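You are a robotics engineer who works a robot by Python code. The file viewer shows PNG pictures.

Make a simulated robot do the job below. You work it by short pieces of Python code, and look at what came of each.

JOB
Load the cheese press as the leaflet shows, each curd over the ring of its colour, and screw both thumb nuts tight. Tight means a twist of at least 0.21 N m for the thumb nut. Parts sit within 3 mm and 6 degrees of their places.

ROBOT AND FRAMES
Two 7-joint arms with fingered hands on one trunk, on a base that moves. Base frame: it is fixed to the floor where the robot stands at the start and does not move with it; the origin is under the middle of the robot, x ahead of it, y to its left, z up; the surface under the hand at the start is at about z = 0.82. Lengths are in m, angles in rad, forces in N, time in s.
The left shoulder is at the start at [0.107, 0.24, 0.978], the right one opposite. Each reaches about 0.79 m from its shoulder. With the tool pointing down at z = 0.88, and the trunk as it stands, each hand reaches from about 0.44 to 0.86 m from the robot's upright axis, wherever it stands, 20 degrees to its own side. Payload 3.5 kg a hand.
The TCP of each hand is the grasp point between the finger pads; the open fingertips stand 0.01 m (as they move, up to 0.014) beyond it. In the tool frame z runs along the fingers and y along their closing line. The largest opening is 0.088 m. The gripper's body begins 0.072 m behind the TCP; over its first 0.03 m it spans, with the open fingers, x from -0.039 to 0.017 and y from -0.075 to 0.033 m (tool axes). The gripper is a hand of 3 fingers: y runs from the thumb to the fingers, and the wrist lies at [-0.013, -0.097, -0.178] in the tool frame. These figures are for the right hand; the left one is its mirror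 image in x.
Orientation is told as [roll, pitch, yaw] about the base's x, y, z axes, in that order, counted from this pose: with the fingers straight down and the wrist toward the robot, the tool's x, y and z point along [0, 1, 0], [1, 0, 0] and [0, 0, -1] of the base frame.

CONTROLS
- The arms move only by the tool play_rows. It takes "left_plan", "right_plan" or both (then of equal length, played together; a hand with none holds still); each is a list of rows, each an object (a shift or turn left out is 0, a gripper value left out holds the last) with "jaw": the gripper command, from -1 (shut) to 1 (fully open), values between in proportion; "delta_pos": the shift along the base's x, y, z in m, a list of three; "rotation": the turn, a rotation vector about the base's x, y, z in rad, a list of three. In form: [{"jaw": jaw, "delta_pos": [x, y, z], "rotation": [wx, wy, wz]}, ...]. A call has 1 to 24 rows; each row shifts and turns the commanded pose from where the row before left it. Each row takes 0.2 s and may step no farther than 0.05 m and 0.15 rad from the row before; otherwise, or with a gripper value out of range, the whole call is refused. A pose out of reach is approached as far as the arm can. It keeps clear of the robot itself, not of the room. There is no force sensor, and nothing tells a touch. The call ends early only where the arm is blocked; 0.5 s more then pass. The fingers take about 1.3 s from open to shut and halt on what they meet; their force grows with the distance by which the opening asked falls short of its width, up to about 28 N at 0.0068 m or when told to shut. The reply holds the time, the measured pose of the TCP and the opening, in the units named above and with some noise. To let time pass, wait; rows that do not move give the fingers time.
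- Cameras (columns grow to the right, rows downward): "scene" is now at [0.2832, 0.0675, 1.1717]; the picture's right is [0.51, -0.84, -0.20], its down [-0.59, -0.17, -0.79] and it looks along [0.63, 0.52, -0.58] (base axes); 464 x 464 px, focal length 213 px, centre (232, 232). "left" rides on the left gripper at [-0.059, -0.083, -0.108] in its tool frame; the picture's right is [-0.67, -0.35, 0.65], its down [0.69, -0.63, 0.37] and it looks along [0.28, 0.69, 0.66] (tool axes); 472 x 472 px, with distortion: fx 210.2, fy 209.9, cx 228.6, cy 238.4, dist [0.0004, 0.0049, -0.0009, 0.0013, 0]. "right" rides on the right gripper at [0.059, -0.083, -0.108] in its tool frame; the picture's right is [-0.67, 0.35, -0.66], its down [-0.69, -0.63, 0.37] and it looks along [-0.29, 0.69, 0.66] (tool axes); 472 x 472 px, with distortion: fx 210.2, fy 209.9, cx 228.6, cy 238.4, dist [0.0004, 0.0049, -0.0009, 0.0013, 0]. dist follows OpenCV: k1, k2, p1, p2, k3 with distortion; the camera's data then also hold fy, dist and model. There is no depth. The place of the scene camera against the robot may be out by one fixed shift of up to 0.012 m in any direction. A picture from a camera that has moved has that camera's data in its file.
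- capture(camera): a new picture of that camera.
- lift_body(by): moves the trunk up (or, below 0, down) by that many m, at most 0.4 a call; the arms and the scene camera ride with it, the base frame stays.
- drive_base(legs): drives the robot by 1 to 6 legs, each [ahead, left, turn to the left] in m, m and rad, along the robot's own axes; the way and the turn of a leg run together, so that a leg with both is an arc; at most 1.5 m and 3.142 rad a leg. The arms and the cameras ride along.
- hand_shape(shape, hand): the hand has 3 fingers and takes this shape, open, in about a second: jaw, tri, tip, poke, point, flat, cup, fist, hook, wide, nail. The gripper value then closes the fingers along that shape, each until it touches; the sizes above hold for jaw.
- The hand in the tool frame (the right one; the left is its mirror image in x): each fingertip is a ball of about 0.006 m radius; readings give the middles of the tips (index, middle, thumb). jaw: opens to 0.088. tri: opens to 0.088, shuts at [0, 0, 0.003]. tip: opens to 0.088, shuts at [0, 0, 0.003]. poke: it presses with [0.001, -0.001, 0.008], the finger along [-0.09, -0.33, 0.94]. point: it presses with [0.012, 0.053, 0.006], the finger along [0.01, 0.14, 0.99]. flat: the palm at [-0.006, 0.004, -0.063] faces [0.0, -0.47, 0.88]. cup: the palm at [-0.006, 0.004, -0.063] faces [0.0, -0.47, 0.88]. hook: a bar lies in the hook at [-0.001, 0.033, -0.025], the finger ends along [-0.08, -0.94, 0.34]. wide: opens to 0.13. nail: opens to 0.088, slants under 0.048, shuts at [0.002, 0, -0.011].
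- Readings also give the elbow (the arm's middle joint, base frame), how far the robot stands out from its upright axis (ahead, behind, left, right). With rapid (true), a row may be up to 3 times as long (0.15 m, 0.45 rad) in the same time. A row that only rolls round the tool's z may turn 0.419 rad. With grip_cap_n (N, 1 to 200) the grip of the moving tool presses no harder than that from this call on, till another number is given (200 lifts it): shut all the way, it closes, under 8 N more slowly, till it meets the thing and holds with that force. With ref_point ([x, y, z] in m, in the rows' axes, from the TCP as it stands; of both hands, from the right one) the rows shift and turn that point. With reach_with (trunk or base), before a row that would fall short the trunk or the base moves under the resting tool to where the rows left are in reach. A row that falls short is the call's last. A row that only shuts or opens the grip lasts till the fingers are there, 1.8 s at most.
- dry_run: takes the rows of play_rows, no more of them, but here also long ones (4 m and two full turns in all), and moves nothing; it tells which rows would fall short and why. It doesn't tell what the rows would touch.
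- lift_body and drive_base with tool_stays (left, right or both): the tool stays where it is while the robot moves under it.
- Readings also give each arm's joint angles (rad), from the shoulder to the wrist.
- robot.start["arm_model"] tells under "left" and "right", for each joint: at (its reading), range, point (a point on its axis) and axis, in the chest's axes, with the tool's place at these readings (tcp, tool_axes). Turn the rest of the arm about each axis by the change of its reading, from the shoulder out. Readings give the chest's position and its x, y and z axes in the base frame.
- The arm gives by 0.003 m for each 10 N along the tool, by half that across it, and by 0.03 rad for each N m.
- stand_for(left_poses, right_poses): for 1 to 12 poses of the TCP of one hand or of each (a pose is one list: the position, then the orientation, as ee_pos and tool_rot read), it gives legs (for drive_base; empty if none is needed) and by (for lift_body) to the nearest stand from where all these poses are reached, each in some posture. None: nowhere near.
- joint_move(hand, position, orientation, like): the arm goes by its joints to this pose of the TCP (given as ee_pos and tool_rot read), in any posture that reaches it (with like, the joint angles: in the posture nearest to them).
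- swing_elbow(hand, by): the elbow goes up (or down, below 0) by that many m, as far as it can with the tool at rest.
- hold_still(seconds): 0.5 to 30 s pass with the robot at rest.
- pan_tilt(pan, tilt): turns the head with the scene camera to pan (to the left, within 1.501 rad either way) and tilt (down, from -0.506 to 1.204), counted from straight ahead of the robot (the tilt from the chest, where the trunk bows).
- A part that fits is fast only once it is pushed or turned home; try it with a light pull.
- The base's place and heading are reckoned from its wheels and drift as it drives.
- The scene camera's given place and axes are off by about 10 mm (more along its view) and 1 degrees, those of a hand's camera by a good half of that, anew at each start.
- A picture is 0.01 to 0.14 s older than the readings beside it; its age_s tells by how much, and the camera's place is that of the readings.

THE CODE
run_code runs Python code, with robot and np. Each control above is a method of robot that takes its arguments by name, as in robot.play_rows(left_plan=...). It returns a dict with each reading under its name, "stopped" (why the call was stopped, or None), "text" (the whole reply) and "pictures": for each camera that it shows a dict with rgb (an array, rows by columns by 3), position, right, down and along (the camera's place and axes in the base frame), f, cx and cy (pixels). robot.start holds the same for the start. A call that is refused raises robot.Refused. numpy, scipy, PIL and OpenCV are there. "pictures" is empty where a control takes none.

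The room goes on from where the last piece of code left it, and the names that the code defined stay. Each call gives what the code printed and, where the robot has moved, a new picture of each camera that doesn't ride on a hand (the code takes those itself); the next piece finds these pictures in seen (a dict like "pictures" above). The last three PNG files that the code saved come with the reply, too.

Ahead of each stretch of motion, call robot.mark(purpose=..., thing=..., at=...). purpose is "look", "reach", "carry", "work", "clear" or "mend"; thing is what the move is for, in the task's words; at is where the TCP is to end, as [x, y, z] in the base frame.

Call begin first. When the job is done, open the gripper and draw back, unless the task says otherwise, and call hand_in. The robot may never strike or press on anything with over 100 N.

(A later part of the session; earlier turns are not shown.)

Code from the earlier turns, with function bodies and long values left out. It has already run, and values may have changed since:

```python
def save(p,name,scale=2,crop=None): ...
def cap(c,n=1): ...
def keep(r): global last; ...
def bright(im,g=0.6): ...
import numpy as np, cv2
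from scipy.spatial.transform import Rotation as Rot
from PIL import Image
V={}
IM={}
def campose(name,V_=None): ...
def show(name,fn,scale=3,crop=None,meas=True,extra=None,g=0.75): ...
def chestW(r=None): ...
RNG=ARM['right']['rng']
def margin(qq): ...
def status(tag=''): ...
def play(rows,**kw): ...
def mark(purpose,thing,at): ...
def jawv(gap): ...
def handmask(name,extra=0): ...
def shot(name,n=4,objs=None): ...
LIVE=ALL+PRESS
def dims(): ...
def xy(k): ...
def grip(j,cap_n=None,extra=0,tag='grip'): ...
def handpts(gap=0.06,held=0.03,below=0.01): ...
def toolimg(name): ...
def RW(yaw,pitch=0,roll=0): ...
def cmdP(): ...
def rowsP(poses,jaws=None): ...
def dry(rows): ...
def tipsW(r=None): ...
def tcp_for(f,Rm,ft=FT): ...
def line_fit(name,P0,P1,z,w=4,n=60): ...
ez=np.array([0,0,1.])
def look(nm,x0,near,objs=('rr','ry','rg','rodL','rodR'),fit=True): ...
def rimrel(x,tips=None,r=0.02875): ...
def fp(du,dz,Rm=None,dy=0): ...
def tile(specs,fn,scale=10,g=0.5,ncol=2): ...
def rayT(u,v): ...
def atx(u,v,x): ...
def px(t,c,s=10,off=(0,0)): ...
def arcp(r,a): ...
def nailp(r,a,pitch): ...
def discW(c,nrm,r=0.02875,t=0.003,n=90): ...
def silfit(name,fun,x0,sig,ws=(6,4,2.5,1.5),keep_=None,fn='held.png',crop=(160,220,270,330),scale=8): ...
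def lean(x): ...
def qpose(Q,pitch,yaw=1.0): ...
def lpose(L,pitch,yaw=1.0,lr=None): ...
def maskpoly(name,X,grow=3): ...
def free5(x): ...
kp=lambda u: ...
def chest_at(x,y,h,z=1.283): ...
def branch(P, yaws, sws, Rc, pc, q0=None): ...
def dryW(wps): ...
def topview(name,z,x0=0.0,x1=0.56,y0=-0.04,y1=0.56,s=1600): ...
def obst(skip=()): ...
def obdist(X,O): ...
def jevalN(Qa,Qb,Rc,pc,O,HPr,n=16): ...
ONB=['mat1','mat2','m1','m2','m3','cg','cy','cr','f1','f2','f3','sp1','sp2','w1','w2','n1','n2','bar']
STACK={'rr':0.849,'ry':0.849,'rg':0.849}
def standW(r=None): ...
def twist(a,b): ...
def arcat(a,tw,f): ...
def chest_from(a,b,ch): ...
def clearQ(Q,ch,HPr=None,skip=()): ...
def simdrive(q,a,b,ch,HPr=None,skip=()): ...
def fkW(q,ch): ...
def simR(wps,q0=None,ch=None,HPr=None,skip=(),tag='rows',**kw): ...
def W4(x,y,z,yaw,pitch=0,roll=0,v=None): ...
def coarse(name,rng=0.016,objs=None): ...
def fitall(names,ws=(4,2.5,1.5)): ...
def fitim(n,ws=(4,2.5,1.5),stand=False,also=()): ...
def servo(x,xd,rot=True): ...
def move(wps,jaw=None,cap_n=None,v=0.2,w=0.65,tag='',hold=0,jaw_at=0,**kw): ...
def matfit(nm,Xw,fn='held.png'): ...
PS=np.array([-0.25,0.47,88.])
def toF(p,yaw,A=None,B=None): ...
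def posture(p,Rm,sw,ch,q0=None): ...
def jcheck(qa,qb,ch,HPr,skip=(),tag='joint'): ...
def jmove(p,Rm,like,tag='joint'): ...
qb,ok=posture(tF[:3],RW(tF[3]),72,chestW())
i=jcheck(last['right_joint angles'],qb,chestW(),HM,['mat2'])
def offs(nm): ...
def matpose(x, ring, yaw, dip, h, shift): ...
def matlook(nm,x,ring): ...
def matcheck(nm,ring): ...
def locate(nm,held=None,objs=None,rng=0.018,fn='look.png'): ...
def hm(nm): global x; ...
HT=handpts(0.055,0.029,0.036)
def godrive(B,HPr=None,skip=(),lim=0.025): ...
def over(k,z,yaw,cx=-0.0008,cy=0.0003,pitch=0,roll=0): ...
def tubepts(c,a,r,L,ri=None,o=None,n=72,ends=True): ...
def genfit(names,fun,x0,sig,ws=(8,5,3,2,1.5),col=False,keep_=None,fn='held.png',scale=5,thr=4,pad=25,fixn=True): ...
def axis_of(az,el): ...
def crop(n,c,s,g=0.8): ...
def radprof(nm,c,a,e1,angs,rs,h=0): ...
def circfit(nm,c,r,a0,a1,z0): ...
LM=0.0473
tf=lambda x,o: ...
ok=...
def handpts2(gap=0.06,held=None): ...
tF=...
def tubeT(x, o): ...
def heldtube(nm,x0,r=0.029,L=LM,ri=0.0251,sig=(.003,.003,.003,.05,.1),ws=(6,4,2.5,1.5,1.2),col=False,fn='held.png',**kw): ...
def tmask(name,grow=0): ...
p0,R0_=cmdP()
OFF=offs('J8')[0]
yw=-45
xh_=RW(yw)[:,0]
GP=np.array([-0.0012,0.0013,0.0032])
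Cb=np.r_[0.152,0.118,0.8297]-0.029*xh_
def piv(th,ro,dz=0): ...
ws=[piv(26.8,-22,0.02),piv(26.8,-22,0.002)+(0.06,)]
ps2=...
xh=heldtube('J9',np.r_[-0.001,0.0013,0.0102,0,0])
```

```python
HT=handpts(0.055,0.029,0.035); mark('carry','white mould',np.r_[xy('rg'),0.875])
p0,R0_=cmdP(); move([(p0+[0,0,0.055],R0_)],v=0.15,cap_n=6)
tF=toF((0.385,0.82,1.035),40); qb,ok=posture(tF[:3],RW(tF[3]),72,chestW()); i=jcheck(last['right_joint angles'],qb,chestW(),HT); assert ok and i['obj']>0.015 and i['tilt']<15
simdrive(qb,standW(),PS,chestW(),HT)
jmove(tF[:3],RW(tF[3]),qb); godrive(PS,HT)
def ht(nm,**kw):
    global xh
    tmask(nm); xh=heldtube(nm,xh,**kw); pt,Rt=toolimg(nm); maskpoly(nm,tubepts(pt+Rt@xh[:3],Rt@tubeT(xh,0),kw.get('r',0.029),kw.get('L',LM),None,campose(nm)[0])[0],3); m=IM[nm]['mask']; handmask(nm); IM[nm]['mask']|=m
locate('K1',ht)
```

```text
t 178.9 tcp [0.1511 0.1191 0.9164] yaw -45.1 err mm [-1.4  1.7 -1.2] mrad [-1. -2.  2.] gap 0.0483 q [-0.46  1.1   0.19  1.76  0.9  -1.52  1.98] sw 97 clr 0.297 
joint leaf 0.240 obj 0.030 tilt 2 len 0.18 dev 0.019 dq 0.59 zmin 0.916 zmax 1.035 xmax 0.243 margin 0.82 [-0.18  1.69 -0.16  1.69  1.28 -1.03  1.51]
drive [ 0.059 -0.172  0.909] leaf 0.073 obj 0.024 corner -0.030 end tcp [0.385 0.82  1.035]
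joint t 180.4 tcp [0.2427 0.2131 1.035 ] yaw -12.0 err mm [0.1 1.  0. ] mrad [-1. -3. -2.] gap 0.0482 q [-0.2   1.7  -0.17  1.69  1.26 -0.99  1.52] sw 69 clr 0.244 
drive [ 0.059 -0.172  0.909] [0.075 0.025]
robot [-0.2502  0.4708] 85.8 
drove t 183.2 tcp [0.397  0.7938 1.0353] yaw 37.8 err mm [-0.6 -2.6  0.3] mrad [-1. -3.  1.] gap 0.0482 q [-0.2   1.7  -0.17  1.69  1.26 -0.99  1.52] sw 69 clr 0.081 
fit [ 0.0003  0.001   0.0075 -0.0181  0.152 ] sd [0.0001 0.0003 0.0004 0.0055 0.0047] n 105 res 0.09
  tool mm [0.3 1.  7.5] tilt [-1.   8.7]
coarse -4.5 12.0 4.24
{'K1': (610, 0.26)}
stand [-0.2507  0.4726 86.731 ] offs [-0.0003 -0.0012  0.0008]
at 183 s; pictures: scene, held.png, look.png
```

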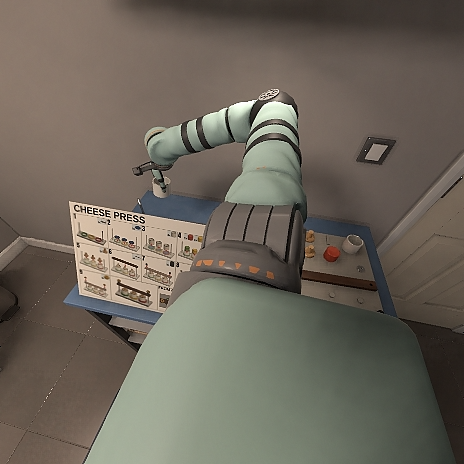

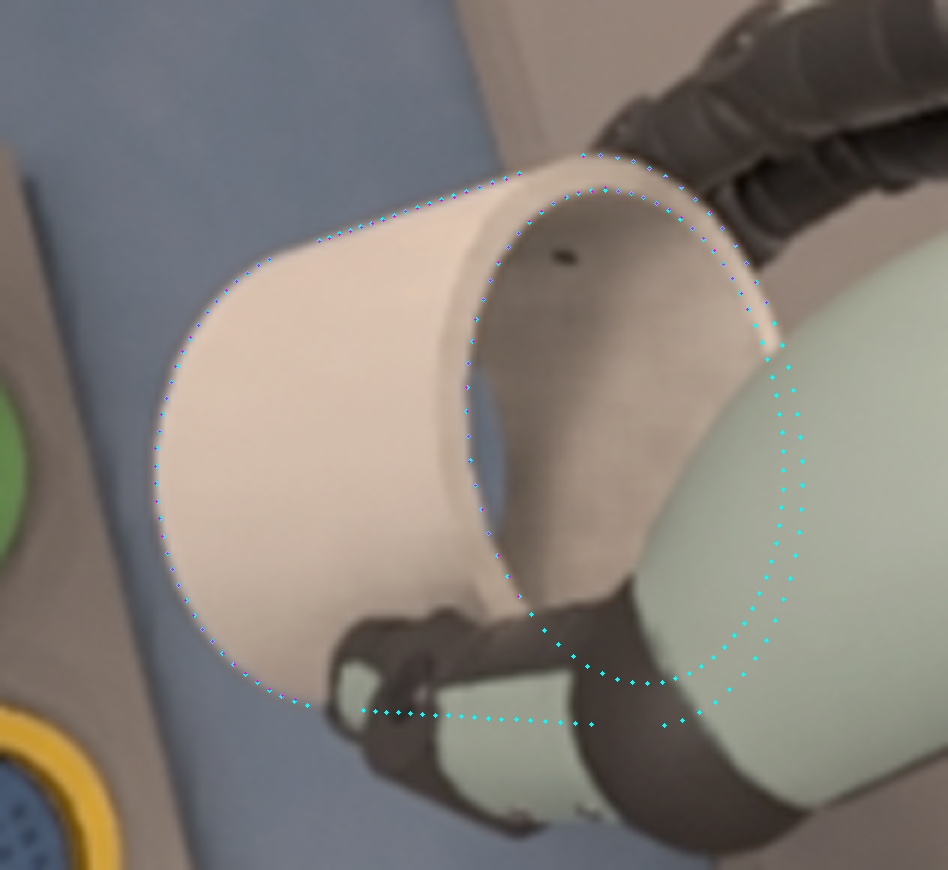

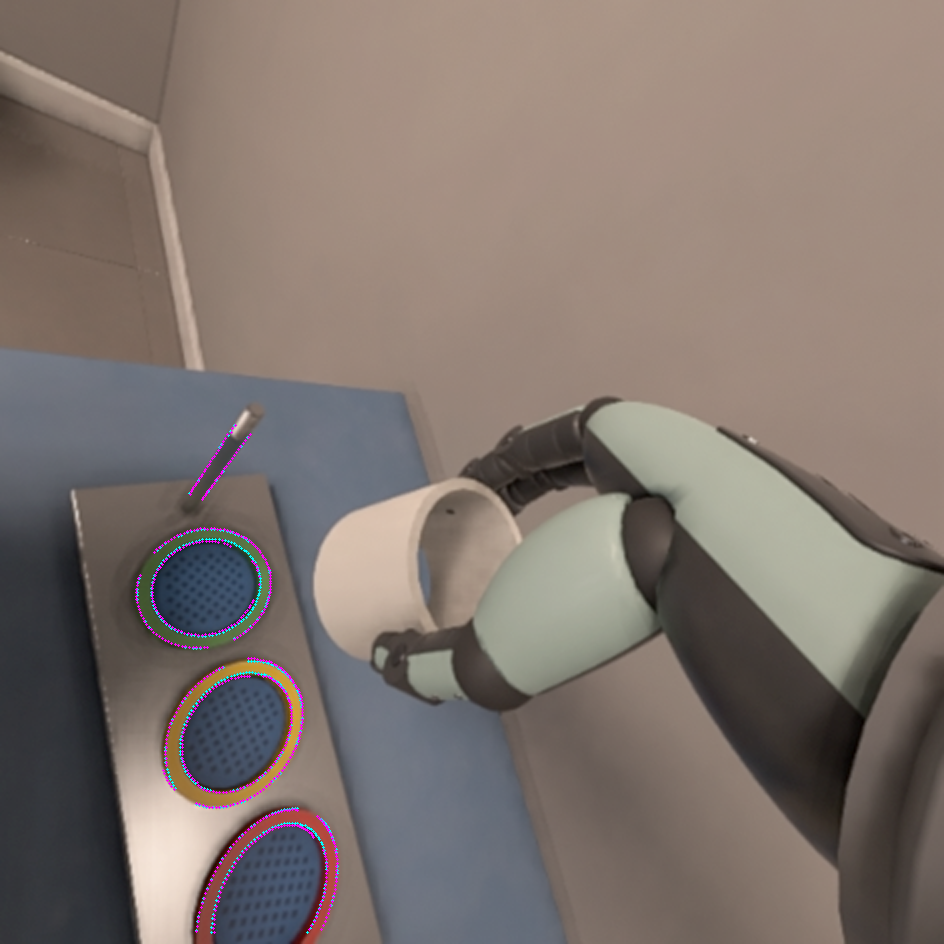

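```python
lib15='''
def align(a,b):
    v=np.cross(a,b); s=np.linalg.norm(v); return Rot.from_rotvec(v/(s+1e-12)*np.arctan2(s,a@b)).as_matrix()
def placepose(xh,L,B,yaw,tx=0,ty=0):
    # tool pose that puts the held part's bottom centre at B, its top leaning tx to the tool's -x and ty to its +y (deg)
    R1=RW(yaw); aT=tubeT(xh,0); aW=np.array([0,0,1.])-np.tan(np.radians(tx))*R1[:,0]+np.tan(np.radians(ty))*R1[:,1]; aW/=np.linalg.norm(aW)
    Rm=align(R1@aT,aW)@R1; return np.array(B)-Rm@(xh[:3]-aT*L/2),Rm
def heldlook(nm,target,objs,L=LM,r=0.029,ri=0.0251,fn='look.png',n=3,**kw):
    shot(nm,n=n,objs=objs); ht(nm,r=r,L=L,ri=ri,**kw); fitim(nm,(5,3,2,1.5)); pt,Rt=toolimg(nm); a=Rt@tubeT(xh,0); b=pt+Rt@xh[:3]-a*L/2
    print('bottom - target mm',((b-target)*1000).round(1),'axis deg',np.degrees(a[:2]).round(1),'offs',(offs(nm)[0]*1000).round(1)); show(nm,fn,4,(90,170,320,400),extra=tubepts(pt+Rt@xh[:3],a,r,L,ri,campose(nm)[0])[0]); return b,a
'''
open('lib15.py','w').write(lib15); exec(lib15)
PRESS=['rr','ry','rg','rodL','rodR']
OFF=offs('K1')[0]; yw=38; T=np.r_[xy('rg'),V['ring_z1']]
p,Rm=placepose(xh,LM,T+[0,0,0.009],yw,4); print(p)
ws=[(p-OFF+[0.003,-0.006,0.075],Rm),(p-OFF+[0,0,0.03],Rm,0.13),(p-OFF,Rm,0.08)]
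simR(ws,HPr=HT); move(ws,v=0.18)
b,a=heldlook('K2',T,PRESS)
```

```text
[0.3707 0.8399 0.8882]
rows leaf 0.031 obj 0.023 (end 0.023) margin 0.84 j4 sw 74>91 [ 0.18  1.19 -0.47  1.39  0.9  -1.14  1.49]
 t 185.2 tcp [0.3723 0.8415 0.8861] yaw 38.1 err mm [ 1.3  0.3 -1.3] mrad [ 1.  0. -1.] gap 0.0479 q [ 0.18  1.19 -0.46  1.39  0.89 -1.13  1.48] sw 91 clr 0.045 
fit [ 0.0002  0.001   0.0075 -0.0165  0.1486] sd [0.0001 0.0003 0.0004 0.0056 0.0048] n 106 res 0.11
  tool mm [0.2 1.  7.5] tilt [-0.9  8.5]
{'K2': (608, 0.17)}
bottom - target mm [1.8 0.8 7.2] axis deg [ 2.4 -2.9] offs [ 1.5 -0.3 -1. ]
at 185 s; pictures: scene, held.png, look.png
```

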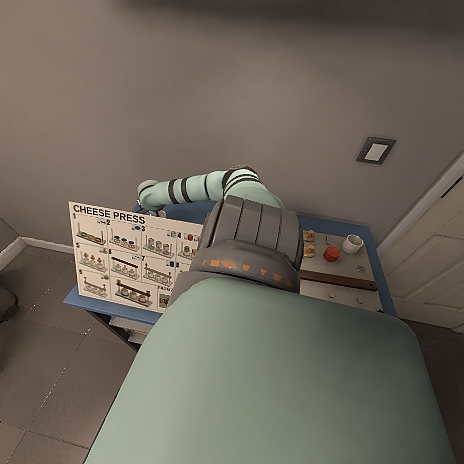

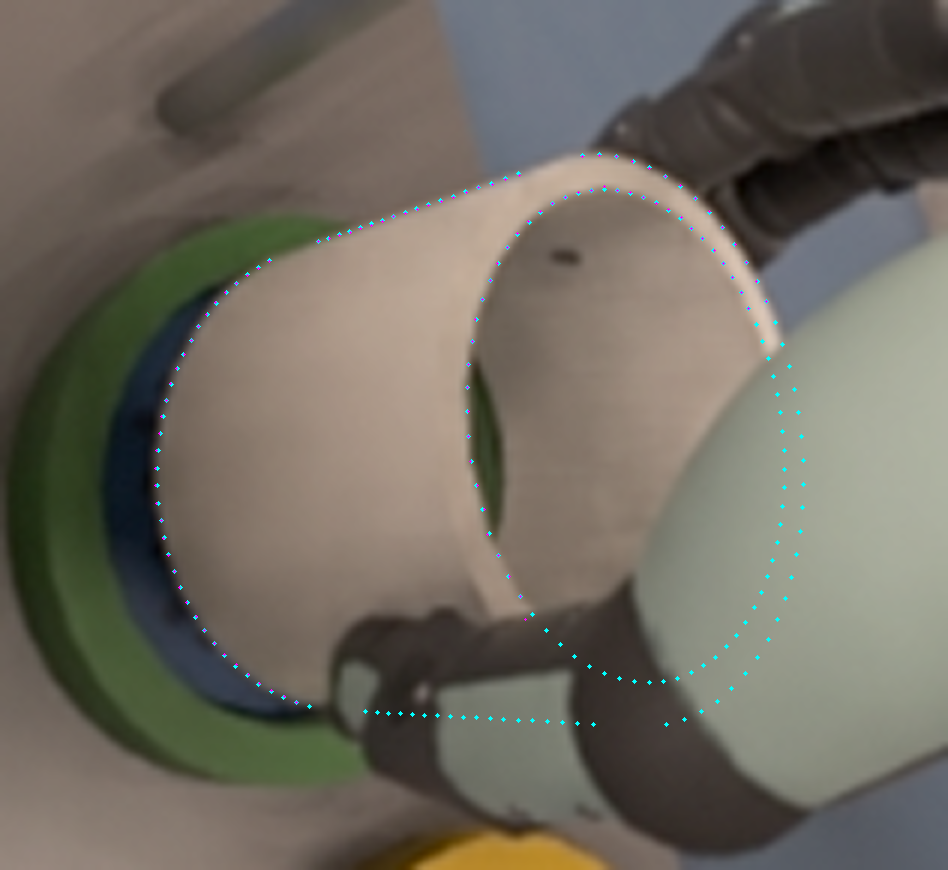

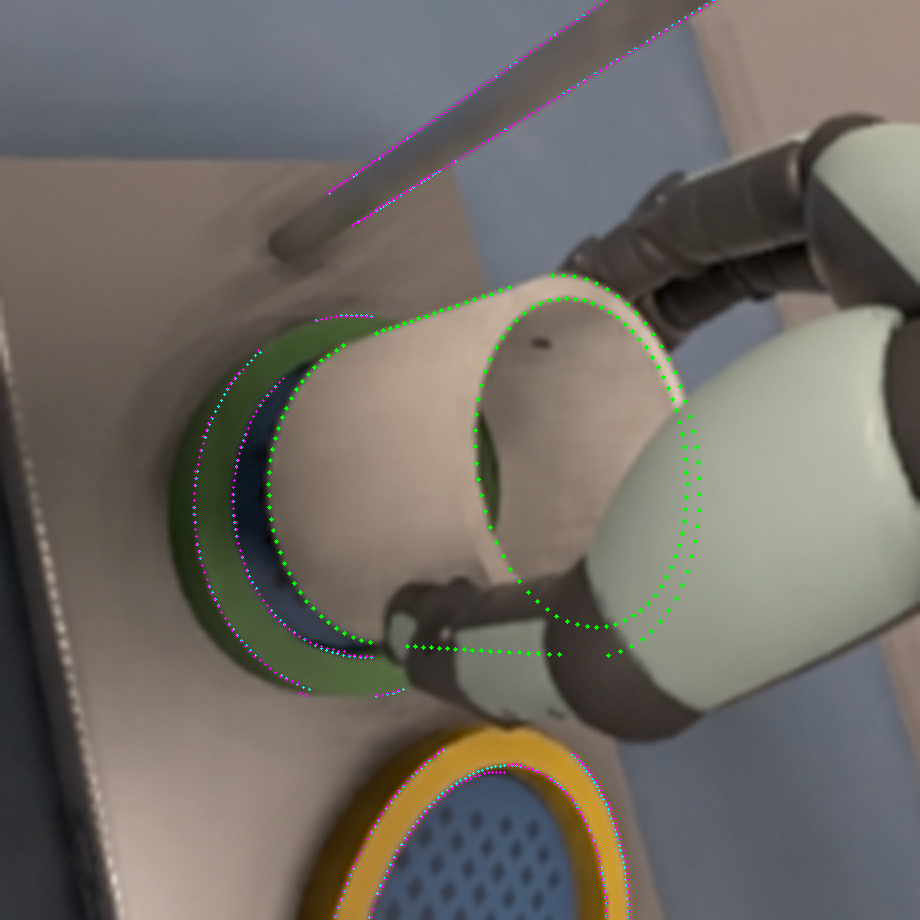

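```python
def seat(T,yw,b,tx,ty,hs,L=LM,bias=0.0004):
    # b: measured bottom centre; rows go down through heights hs (mm over T), the lean given as fractions
    p0,R0_=cmdP(); aT=tubeT(xh,0); O=b-(p0+R0_@(xh[:3]-aT*L/2)); R1=RW(yw); hi=(np.tan(np.radians(tx))*R1[:,0]-np.tan(np.radians(ty))*R1[:,1]); hi/=np.linalg.norm(hi)+1e-9; ps=[]
    for h,f in hs:
        p,Rm=placepose(xh,L,T+[0,0,h*1e-3]+bias*hi*f,yw,tx*f,ty*f); ps.append((p-O,Rm))
    play(rowsP(ps)); status('seat')
seat(T,yw,b,4,0,[(5,1),(3.5,1),(0.5,1),(-2.5,0.9),(-5.5,0.5),(-8.2,0.1),(-8.7,0)])
b,a=heldlook('K3',T,PRESS)
```

```text
seat t 187.0 tcp [0.3679 0.8407 0.8728] yaw 38.0 err mm [ 0.1 -1.2  1.4] mrad [ 1. -1. -2.] gap 0.0479 q [ 0.21  1.14 -0.49  1.35  0.84 -1.19  1.49] sw 93 clr 0.032 
fit [-0.0018  0.0055  0.0104 -0.0434  0.1364] sd [0.0002 0.0004 0.0004 0.0069 0.0057] n 100 res 0.12
  tool mm [-1.8  5.5 10.4] tilt [-2.5  7.8]
{'K3': (543, 0.19)}
bottom - target mm [ 4.8  0.3 -8.6] axis deg [-1.6 -0.5] offs [ 0.7 -1.   1.8]
at 187 s; pictures: scene, held.png, look.png
```

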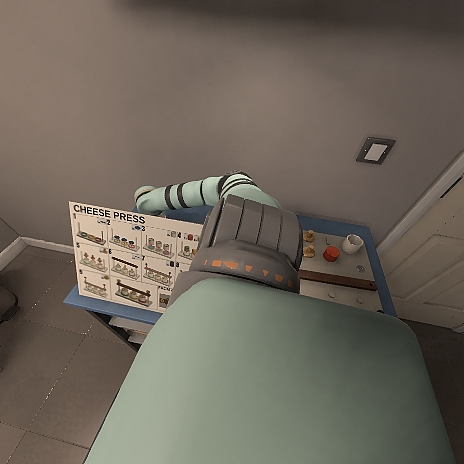

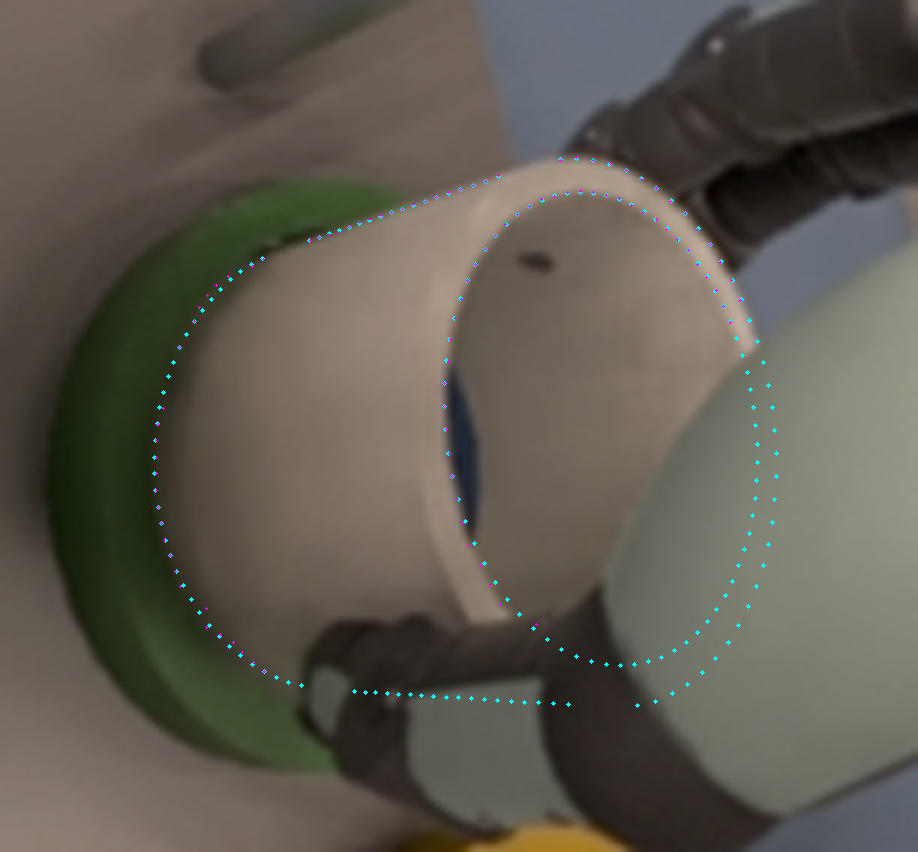

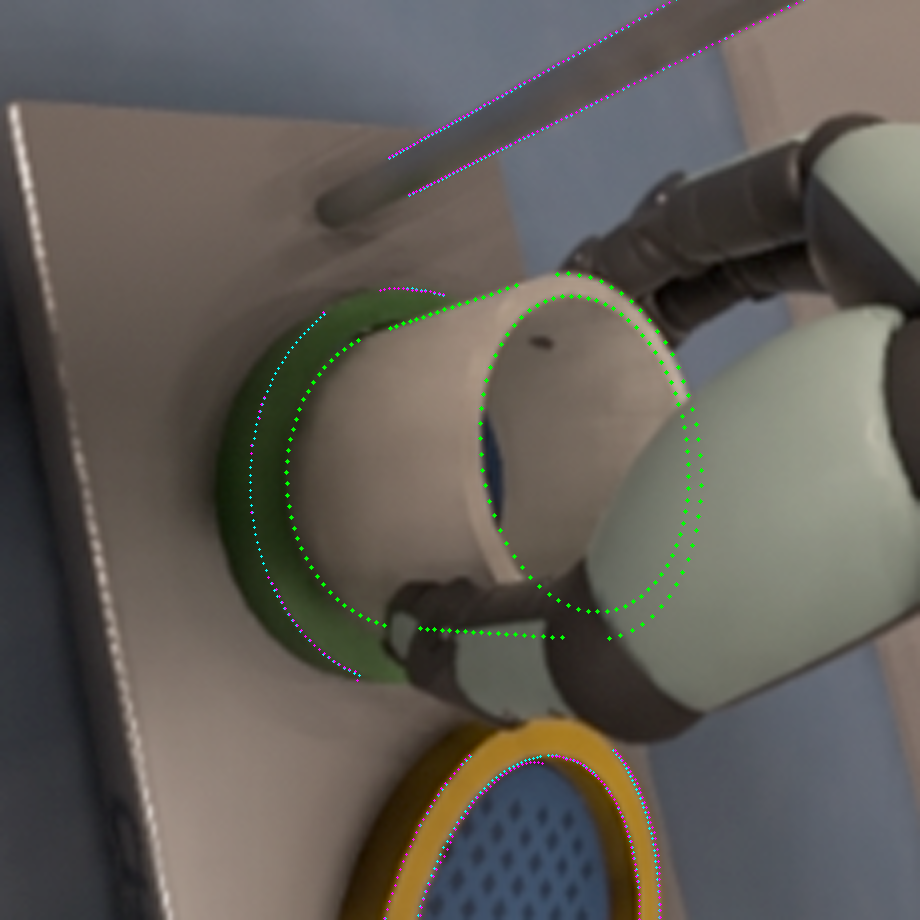

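```python
import time
status()
shot('K4',n=4,objs=PRESS)
Image.fromarray(crop('K4',(100,160,340,400),4)).save('a.png')
Image.fromarray(crop('K4',(0,0,472,472),2)).save('b.png')
p=cap('scene',3); Image.fromarray(cv2.resize(bright(p['rgb'],0.8),None,fx=2,fy=2,interpolation=cv2.INTER_CUBIC)).save('c.png')
print(PRESS,LIVE,ONB,STACK,OFF,xh,last['right_fingertips'])
print(list(last.keys()))
```

```text
t 187.0 tcp [0.3679 0.8407 0.8728] yaw 38.0 err mm [ 0.1 -1.2  1.4] mrad [ 1. -1. -2.] gap 0.0479 q [ 0.21  1.14 -0.49  1.35  0.84 -1.19  1.49] sw 93 clr 0.032 
['rr', 'ry', 'rg', 'rodL', 'rodR'] ['m1', 'm3', 'cg', 'cy', 'cr', 'f1', 'f2', 'f3', 'sp1', 'sp2', 'w1', 'w2', 'n1', 'n2', 'rr', 'ry', 'rg', 'rodR', 'rodL'] ['m1', 'm3', 'cg', 'cy', 'cr', 'f1', 'f2', 'f3', 'sp1', 'sp2', 'w1', 'w2', 'n1', 'n2', 'bar'] {'rr': 0.849, 'ry': 0.849, 'rg': 0.849} [-0.0003 -0.0012  0.0008] [-0.0018  0.0055  0.0104 -0.0434  0.1364] [[0.0051, 0.031, 0.0037], [-0.009, 0.0324, 0.003], [0.0008, -0.0295, 0.002]]
['stopped', 'text', 'time_s', 'left_ee_pos', 'left_tool_rot', 'left_finger_gap', 'left_shape', 'left_fingertips', 'left_joint angles', 'left_elbow', 'right_ee_pos', 'right_tool_rot', 'right_finger_gap', 'right_shape', 'right_fingertips', 'right_joint angles', 'right_elbow', "right joints allow a turn about the tool's z of", 'trunk travel left (down, up)', 'robot x, y, heading', 'stands out', 'chest position', 'chest axes', 'head pan, tilt', 'pictures']
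at 187 s; pictures: a.png, b.png, c.png
```

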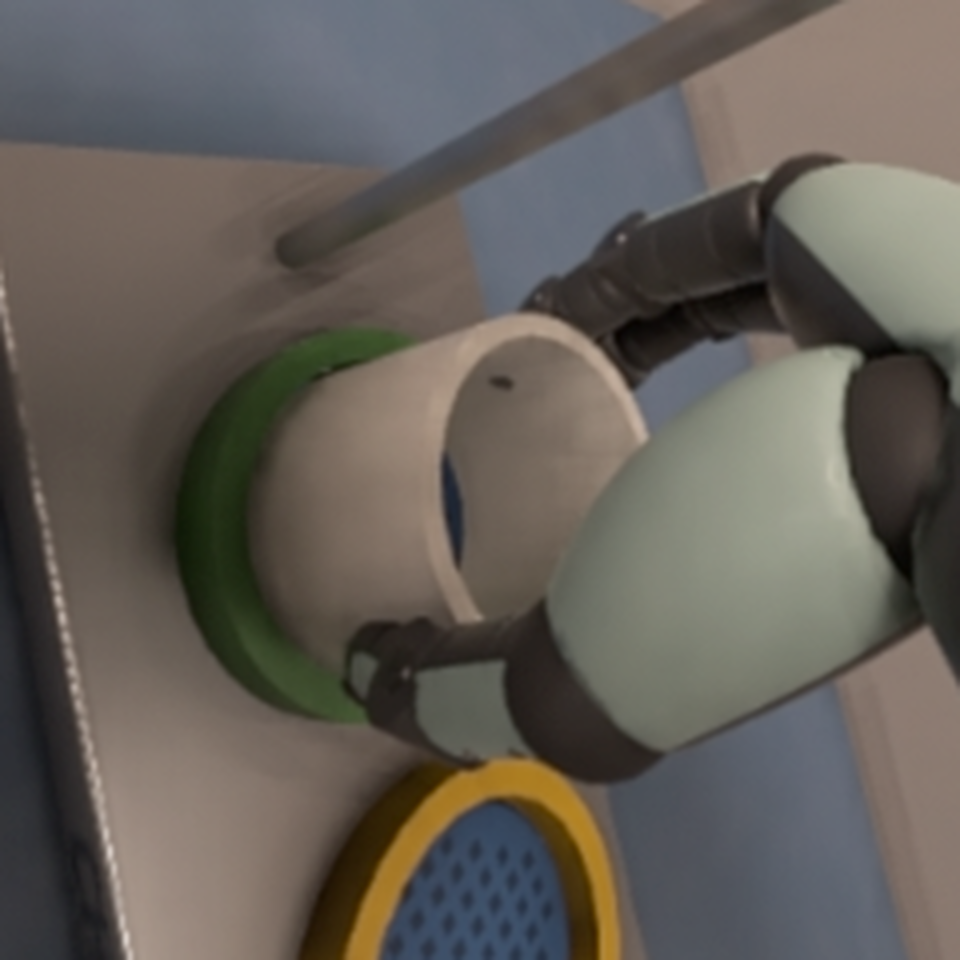

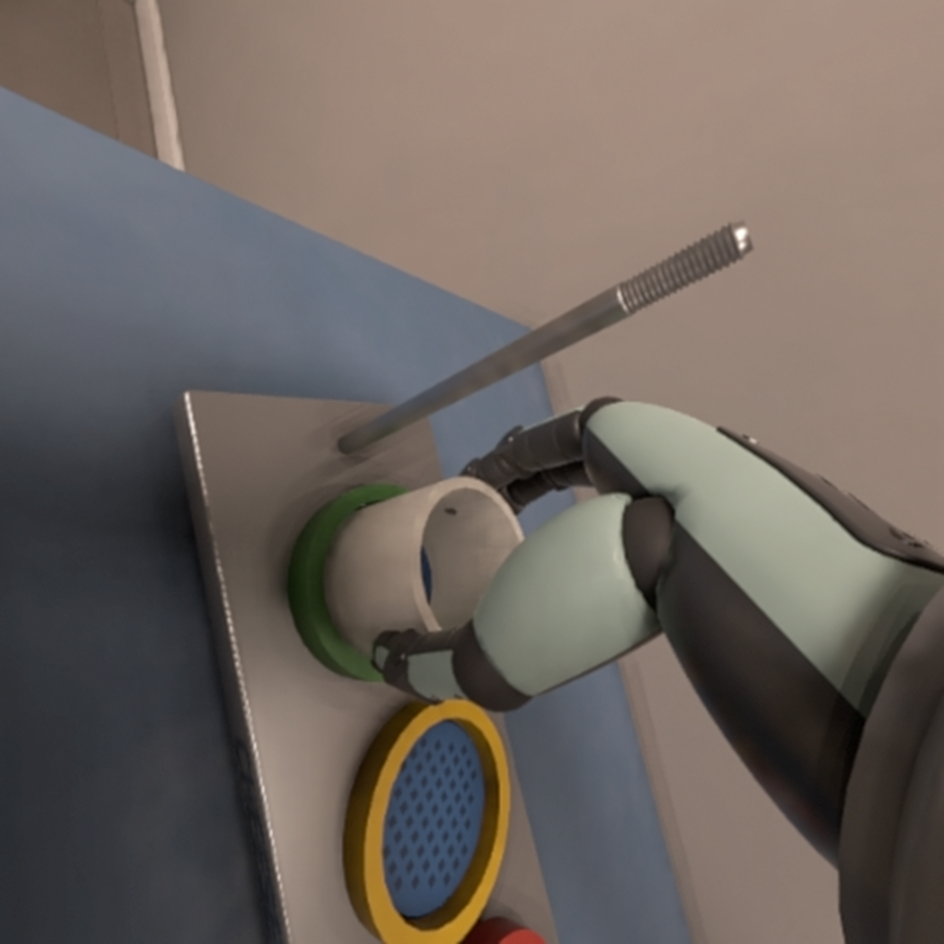

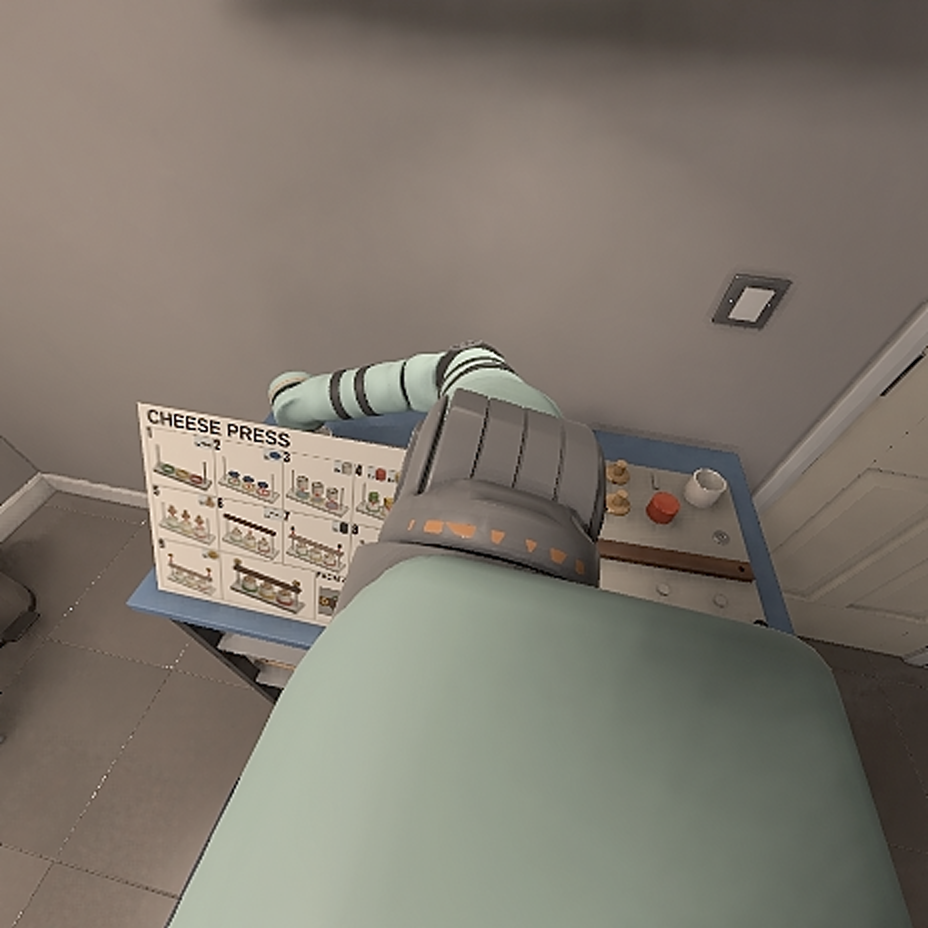

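```python
mark('clear','mould (green ring)',(0.375,0.835,1.01))
grip(jawv(0.074))
shot('K5',n=4,objs=PRESS)
Image.fromarray(crop('K5',(100,160,340,400),4)).save('a.png')
```

```text
grip t 188.3 tcp [0.3688 0.8411 0.8706] yaw 37.9 err mm [ 0.9 -0.9 -0.8] mrad [ 3. -0.  1.] gap 0.0735 q [ 0.21  1.14 -0.49  1.35  0.84 -1.18  1.49] sw 93 clr 0.032 
   tips [[0.0058, 0.0423, 0.0042], [-0.0093, 0.043, 0.0025], [-0.0004, -0.0433, 0.0022]]
at 188 s; pictures: scene, a.png
```

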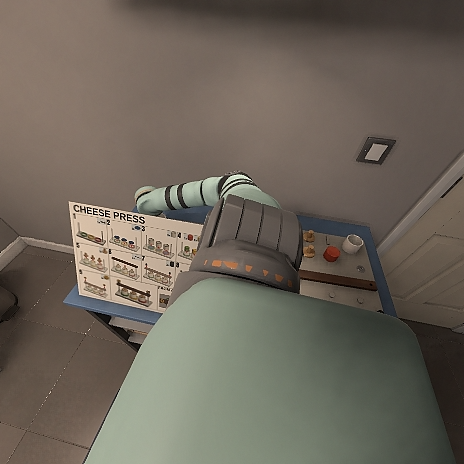

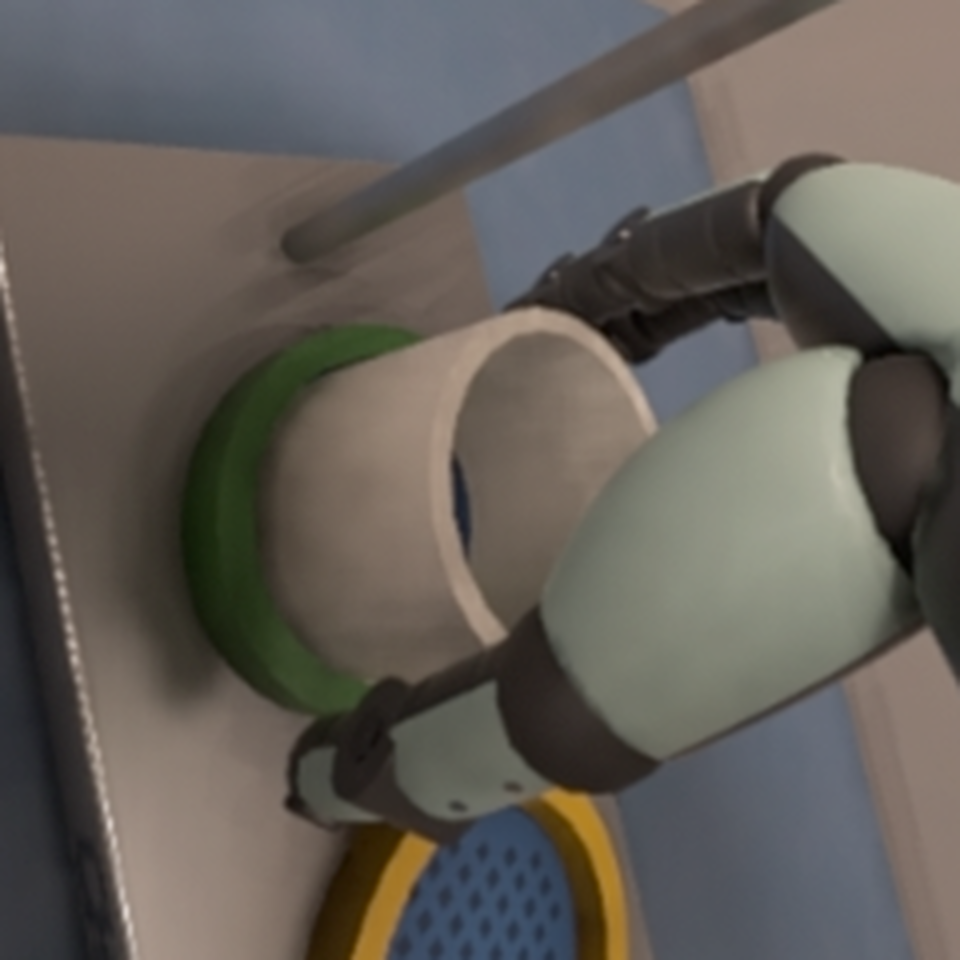

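```python
def seatfit(nm,k,zb,r=0.029,L=LM,ri=0.0251,use='tis',fn='held.png',col=False,sig=(.001,.001,.003,.04,.04),ws=(4,2.5,1.5,1.2),**kw):
    def fun(x,o):
        a=np.array([x[3],x[4],1.]); a/=np.linalg.norm(a); return tubepts(x[:3]+a*L/2,a,r,L,ri,o)
    nms=[nm] if isinstance(nm,str) else nm
    x=genfit(nms,fun,np.r_[xy(k),zb,0,0],sig,ws=ws,keep_=lambda u,K,P:np.isin(K,list(use)),fn=fn,col=col,**kw)
    print('  bottom-target mm',((x[:3]-np.r_[xy(k),zb])*1000).round(1),'tilt',np.degrees(x[3:]).round(1),'top',round(x[2]+L,4)); return x
handmask('K5'); maskpoly('K5',tubepts(np.r_[xy('rg'),0.865],[0,0,1],0.029,LM,None,campose('K5')[0])[0],3); fitim('K5',(4,2.5,1.5)); handmask('K5')
x=seatfit('K5','rg',0.8405)
print(offs('K5'))
```

```text
{'K5': (535, 0.18)}
fit [ 0.3708  0.8409  0.8423 -0.0022  0.    ] sd [0.0009 0.0002 0.0007 0.0071 0.0056] n 33 res 0.09
  bottom-target mm [ 0.2 -0.6  1.8] tilt [-0.1  0. ] top 0.8896
(array([ 0.0008, -0.0013, -0.0006]), array([0.0001, 0.0034, 0.0018]))
at 188 s; pictures: held.png
```

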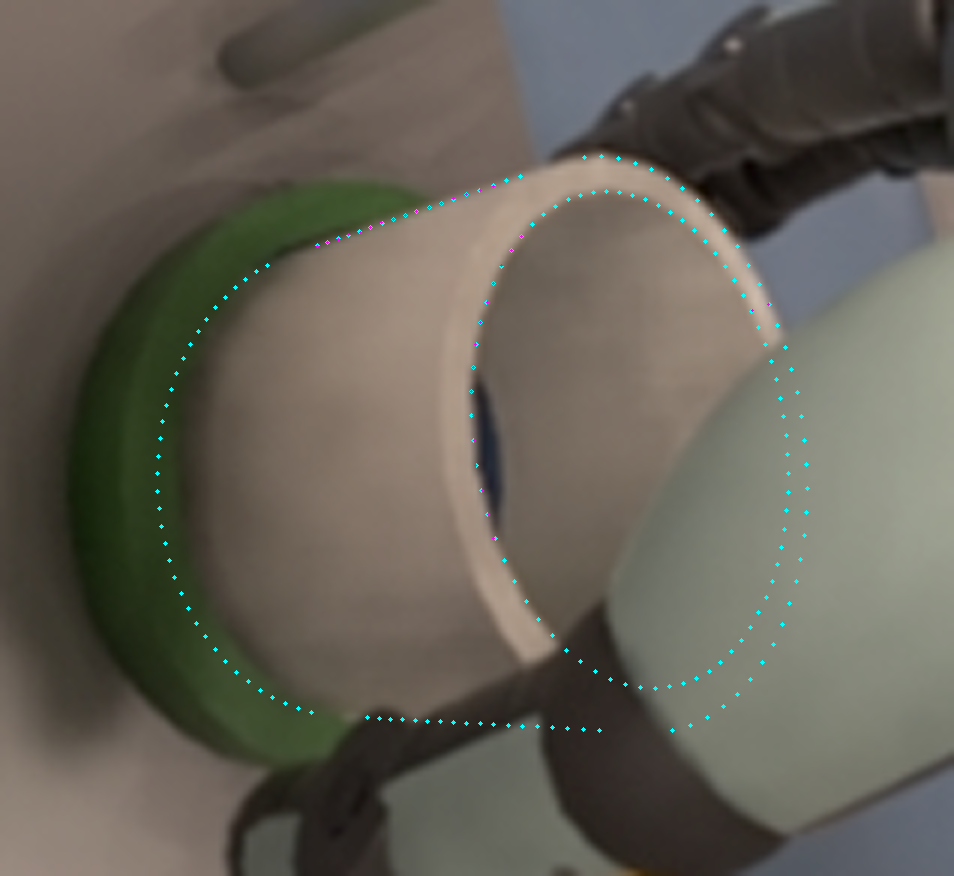

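```python
STACK['rg']=0.889
dims()
ch=chestW(); print(standW())
HO_=handpts2(0.078)
qa=simR([W4(0.368,0.841,0.91,38,0,-8),W4(0.385,0.82,1.0,30)],HPr=HO_,skip=('rg',))
def cands(p,yaws,sws,ch,q0=None,roll=0,pitch=0):
    out=[]
    for y in yaws:
        for s in sws:
            q_,ok=posture(p,RW(y,pitch,roll),s,ch,q0)
            if ok and margin(q_)>0.1: out.append((y,s,q_))
    return out
t0=time.time()
C=cands(np.r_[xy('m3'),0.93],range(-90,31,15),range(70,171,15),ch)
print(len(C),time.time()-t0)
Qb=np.array([c[2] for c in C]); lf,od,tl,L,dq,P=jevalN(np.tile(qa,(len(C),1)),Qb,*ch,obst(),HO_,25)
for c,a,b,t_,l,d in zip(C,lf,od,tl,L,dq): print(c[0],c[1],'leaf %.3f obj %.3f tilt %.0f len %.2f dq %.2f mg %.2f'%(a,b,t_,l,d,margin(c[2])),c[2].round(2))
print(RNG)
```

```text
{'zb': 0.8297, 'zt': 0.8191, 'mat_z1': 0.8402, 'mould_z1': 0.8769, 'curd_z1': 0.8664, 'fol_z1': 0.8682, 'sp_z1': 0.8481, 'wa_z1': 0.8306, 'nut_z1': 0.8423, 'bar_z1': 0.8411, 'ring_z1': 0.848, 'rod_z1': 0.9758, 'mat_r': 0.0288, 'mat_z0': 0.8376, 'mould_r': 0.029, 'mould_ri': 0.0251, 'curd_r': 0.0243, 'fol_r': 0.0098, 'fd_r': 0.0241, 'fd_z1': 0.8373, 'fd_z0': 0.8299, 'sp_r': 0.0099, 'sp_ri': 0.004, 'wa_r': 0.0147, 'wa_z0': 0.829, 'nut_r': 0.0137, 'nut_z0': 0.8333, 'nut_ri': 0.0035, 'hole_r': 0.0045, 'bar_z0': 0.828, 'ring_r': 0.0362, 'ring_ri': 0.0296, 'base_z': 0.8384, 'rod_r': 0.0039, 'curd_z0': 0.8312, 'sp_z0': 0.829, 'md_z1': 0.8241, 'md_z0': 0.8195}
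[-0.2508  0.4726 86.731 ]
rows leaf 0.034 obj 0.011 (end 0.064) margin 0.87 j4 sw 92>84 [ 0.01  1.48 -0.25  1.65  1.16 -1.28  1.7 ]
34 5.183657884597778
-90 100 leaf 0.053 obj 0.020 tilt 9 len 0.80 dq 1.27 mg 0.17 [-0.98  0.67  1.02  0.97  1.08 -1.61  2.16]
-90 115 leaf 0.053 obj 0.034 tilt 8 len 0.81 dq 1.47 mg 0.28 [-0.87  0.61  1.22  0.97  0.91 -1.69  2.08]
-90 130 leaf 0.053 obj 0.040 tilt 10 len 0.84 dq 1.67 mg 0.40 [-0.76  0.58  1.42  0.98  0.72 -1.74  1.97]
-90 145 leaf 0.053 obj 0.045 tilt 14 len 0.89 dq 1.88 mg 0.52 [-0.64  0.58  1.62  0.98  0.51 -1.76  1.85]
-90 160 leaf 0.053 obj 0.045 tilt 20 len 0.96 dq 2.08 mg 0.64 [-0.52  0.59  1.83  0.98  0.29 -1.73  1.71]
-75 100 leaf 0.053 obj 0.006 tilt 10 len 0.80 dq 1.29 mg 0.13 [-1.03  0.57  1.04  1.1   1.   -1.44  1.9 ]
-75 115 leaf 0.053 obj 0.032 tilt 9 len 0.81 dq 1.49 mg 0.25 [-0.9   0.52  1.24  1.11  0.85 -1.53  1.8 ]
-75 130 leaf 0.053 obj 0.038 tilt 10 len 0.83 dq 1.70 mg 0.38 [-0.78  0.49  1.44  1.11  0.69 -1.59  1.68]
-75 145 leaf 0.053 obj 0.045 tilt 14 len 0.88 dq 1.90 mg 0.51 [-0.64  0.48  1.65  1.11  0.52 -1.61  1.54]
-75 160 leaf 0.053 obj 0.045 tilt 19 len 0.95 dq 2.10 mg 0.64 [-0.51  0.51  1.85  1.11  0.33 -1.6   1.39]
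-60 115 leaf 0.053 obj 0.026 tilt 11 len 0.80 dq 1.52 mg 0.22 [-0.93  0.44  1.26  1.18  0.84 -1.35  1.48]
-60 130 leaf 0.053 obj 0.040 tilt 11 len 0.82 dq 1.73 mg 0.36 [-0.79  0.41  1.47  1.18  0.71 -1.42  1.35]
-60 145 leaf 0.053 obj 0.045 tilt 14 len 0.87 dq 1.93 mg 0.50 [-0.65  0.41  1.68  1.18  0.57 -1.46  1.21]
-60 160 leaf 0.053 obj 0.045 tilt 19 len 0.94 dq 2.14 mg 0.63 [-0.52  0.44  1.89  1.18  0.41 -1.47  1.05]
-45 115 leaf 0.053 obj 0.019 tilt 12 len 0.80 dq 1.55 mg 0.20 [-0.95  0.39  1.29  1.2   0.9  -1.17  1.12]
-45 130 leaf 0.053 obj 0.041 tilt 12 len 0.82 dq 1.76 mg 0.34 [-0.81  0.37  1.5   1.2   0.8  -1.26  0.99]
-45 145 leaf 0.053 obj 0.045 tilt 14 len 0.86 dq 1.97 mg 0.48 [-0.67  0.37  1.72  1.2   0.68 -1.33  0.85]
-45 160 leaf 0.053 obj 0.045 tilt 18 len 0.93 dq 2.18 mg 0.62 [-0.53  0.41  1.93  1.2   0.56 -1.38  0.7 ]
-30 115 leaf 0.053 obj 0.017 tilt 13 len 0.80 dq 1.58 mg 0.19 [-0.96  0.37  1.32  1.16  1.05 -1.02  0.69]
-30 130 leaf 0.053 obj 0.038 tilt 12 len 0.81 dq 1.79 mg 0.32 [-0.83  0.35  1.54  1.16  0.96 -1.14  0.58]
-30 145 leaf 0.053 obj 0.045 tilt 13 len 0.85 dq 2.01 mg 0.46 [-0.69  0.36  1.76  1.16  0.86 -1.25  0.47]
-30 160 leaf 0.053 obj 0.045 tilt 15 len 0.92 dq 2.23 mg 0.59 [-0.56  0.4   1.97  1.16  0.74 -1.33  0.34]
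-15 115 leaf 0.053 obj 0.014 tilt 15 len 0.80 dq 1.60 mg 0.18 [-0.97  0.38  1.35  1.07  1.31 -0.96  0.21]
-15 130 leaf 0.053 obj 0.037 tilt 12 len 0.81 dq 1.83 mg 0.31 [-0.85  0.36  1.57  1.07  1.2  -1.1   0.15]
-15 145 leaf 0.053 obj 0.045 tilt 11 len 0.84 dq 2.05 mg 0.43 [-0.72  0.38  1.79  1.07  1.08 -1.23  0.08]
-15 160 leaf 0.053 obj 0.045 tilt 12 len 0.90 dq 2.27 mg 0.55 [-0.6   0.42  2.01  1.07  0.95 -1.33 -0.01]
0 115 leaf 0.053 obj 0.016 tilt 16 len 0.80 dq 1.96 mg 0.17 [-0.98  0.43  1.37  0.92  1.63 -1.   -0.26]
0 130 leaf 0.053 obj 0.038 tilt 12 len 0.80 dq 1.96 mg 0.28 [-0.87  0.42  1.6   0.92  1.47 -1.14 -0.27]
0 145 leaf 0.053 obj 0.045 tilt 8 len 0.83 dq 2.08 mg 0.39 [-0.76  0.44  1.82  0.92  1.31 -1.27 -0.3 ]
0 160 leaf 0.053 obj 0.045 tilt 7 len 0.89 dq 2.30 mg 0.50 [-0.65  0.48  2.04  0.92  1.16 -1.39 -0.34]
15 115 leaf 0.053 obj 0.023 tilt 18 len 0.79 dq 2.39 mg 0.18 [-0.97  0.54  1.39  0.68  1.92 -1.14 -0.69]
15 130 leaf 0.053 obj 0.039 tilt 13 len 0.80 dq 2.36 mg 0.26 [-0.89  0.53  1.62  0.68  1.72 -1.26 -0.67]
15 145 leaf 0.053 obj 0.043 tilt 8 len 0.83 dq 2.36 mg 0.35 [-0.81  0.54  1.85  0.68  1.53 -1.36 -0.66]
15 160 leaf 0.053 obj 0.045 tilt 4 len 0.88 dq 2.37 mg 0.42 [-0.73  0.58  2.08  0.68  1.33 -1.46 -0.68]
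[[-1.1519  2.9671]
 [-0.4014  2.5656]
 [-2.5656  2.5656]
 [ 0.0349  2.5133]
 [-2.8623  2.8623]
 [-2.8623  2.8623]
 [-3.002   3.002 ]]
at 188 s; pictures: none, as the robot has not moved
```

```python
move([W4(0.368,0.841,0.91,38,0,-8,0.1),W4(0.385,0.82,1.0,30)],jaw=jawv(0.082),jaw_at=3,v=0.22,tag='up')
shot('L0',n=4,objs=PRESS)
ch=chestW(); qa=np.array(last['right_joint angles'])
pm3=np.r_[xy('m3'),0.93]; qb,ok=posture(pm3,RW(-40),138,ch); i=jcheck(qa,qb,ch,handpts2(0.082))
assert ok and i['leaf']>0.025 and i['obj']>0.025
mark('reach','mould',(*xy('m3'),0.864))
jmove(pm3,RW(-40),qb)
shot('L1',n=4); fitim('L1',(6,4,2.5,1.5),True); print(standW(),offs('L1')); show('L1','look.png',2)
handmask('L0'); maskpoly('L0',tubepts(np.r_[xy('rg'),0.865],[0,0,1],0.029,LM,None,campose('L0')[0])[0],3); fitim('L0',(4,2.5,1.5)); handmask('L0')
x=seatfit(['L0','K5'],'rg',0.8405)
```

```text
up t 190.0 tcp [0.3829 0.8193 0.9992] yaw 30.1 err mm [-2.1 -0.7 -0.8] mrad [-0. -4. -2.] gap 0.0812 q [ 0.01  1.48 -0.27  1.65  1.15 -1.26  1.7 ] sw 83 clr 0.054 
joint leaf 0.054 obj 0.046 tilt 13 len 0.83 dev 0.150 dq 1.90 zmin 0.926 zmax 1.004 xmax 0.557 margin 0.41 [-0.74  0.36  1.63  1.19  0.78 -1.26  0.79]
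joint t 193.3 tcp [0.4355 0.0869 0.9302] yaw -39.9 err mm [0.2 0.3 0.2] mrad [ 3.  1. -1.] gap 0.0812 q [-0.75  0.37  1.61  1.18  0.8  -1.25  0.79] sw 136 clr 0.223 
{'L1': (345, 0.16)}
[-0.2516  0.4696 86.827 ] (array([0.0011, 0.0012, 0.0009]), array([0.0037, 0.0023, 0.0011]))
{'L0': (450, 0.17)}
fit [ 0.3712  0.841   0.8416 -0.0095 -0.0138] sd [0.0005 0.0004 0.0005 0.0107 0.0101] n 160 res 0.13
  bottom-target mm [ 0.6 -0.5  1.1] tilt [-0.5 -0.8] top 0.8889
at 193 s; pictures: scene, look.png, held.png
```

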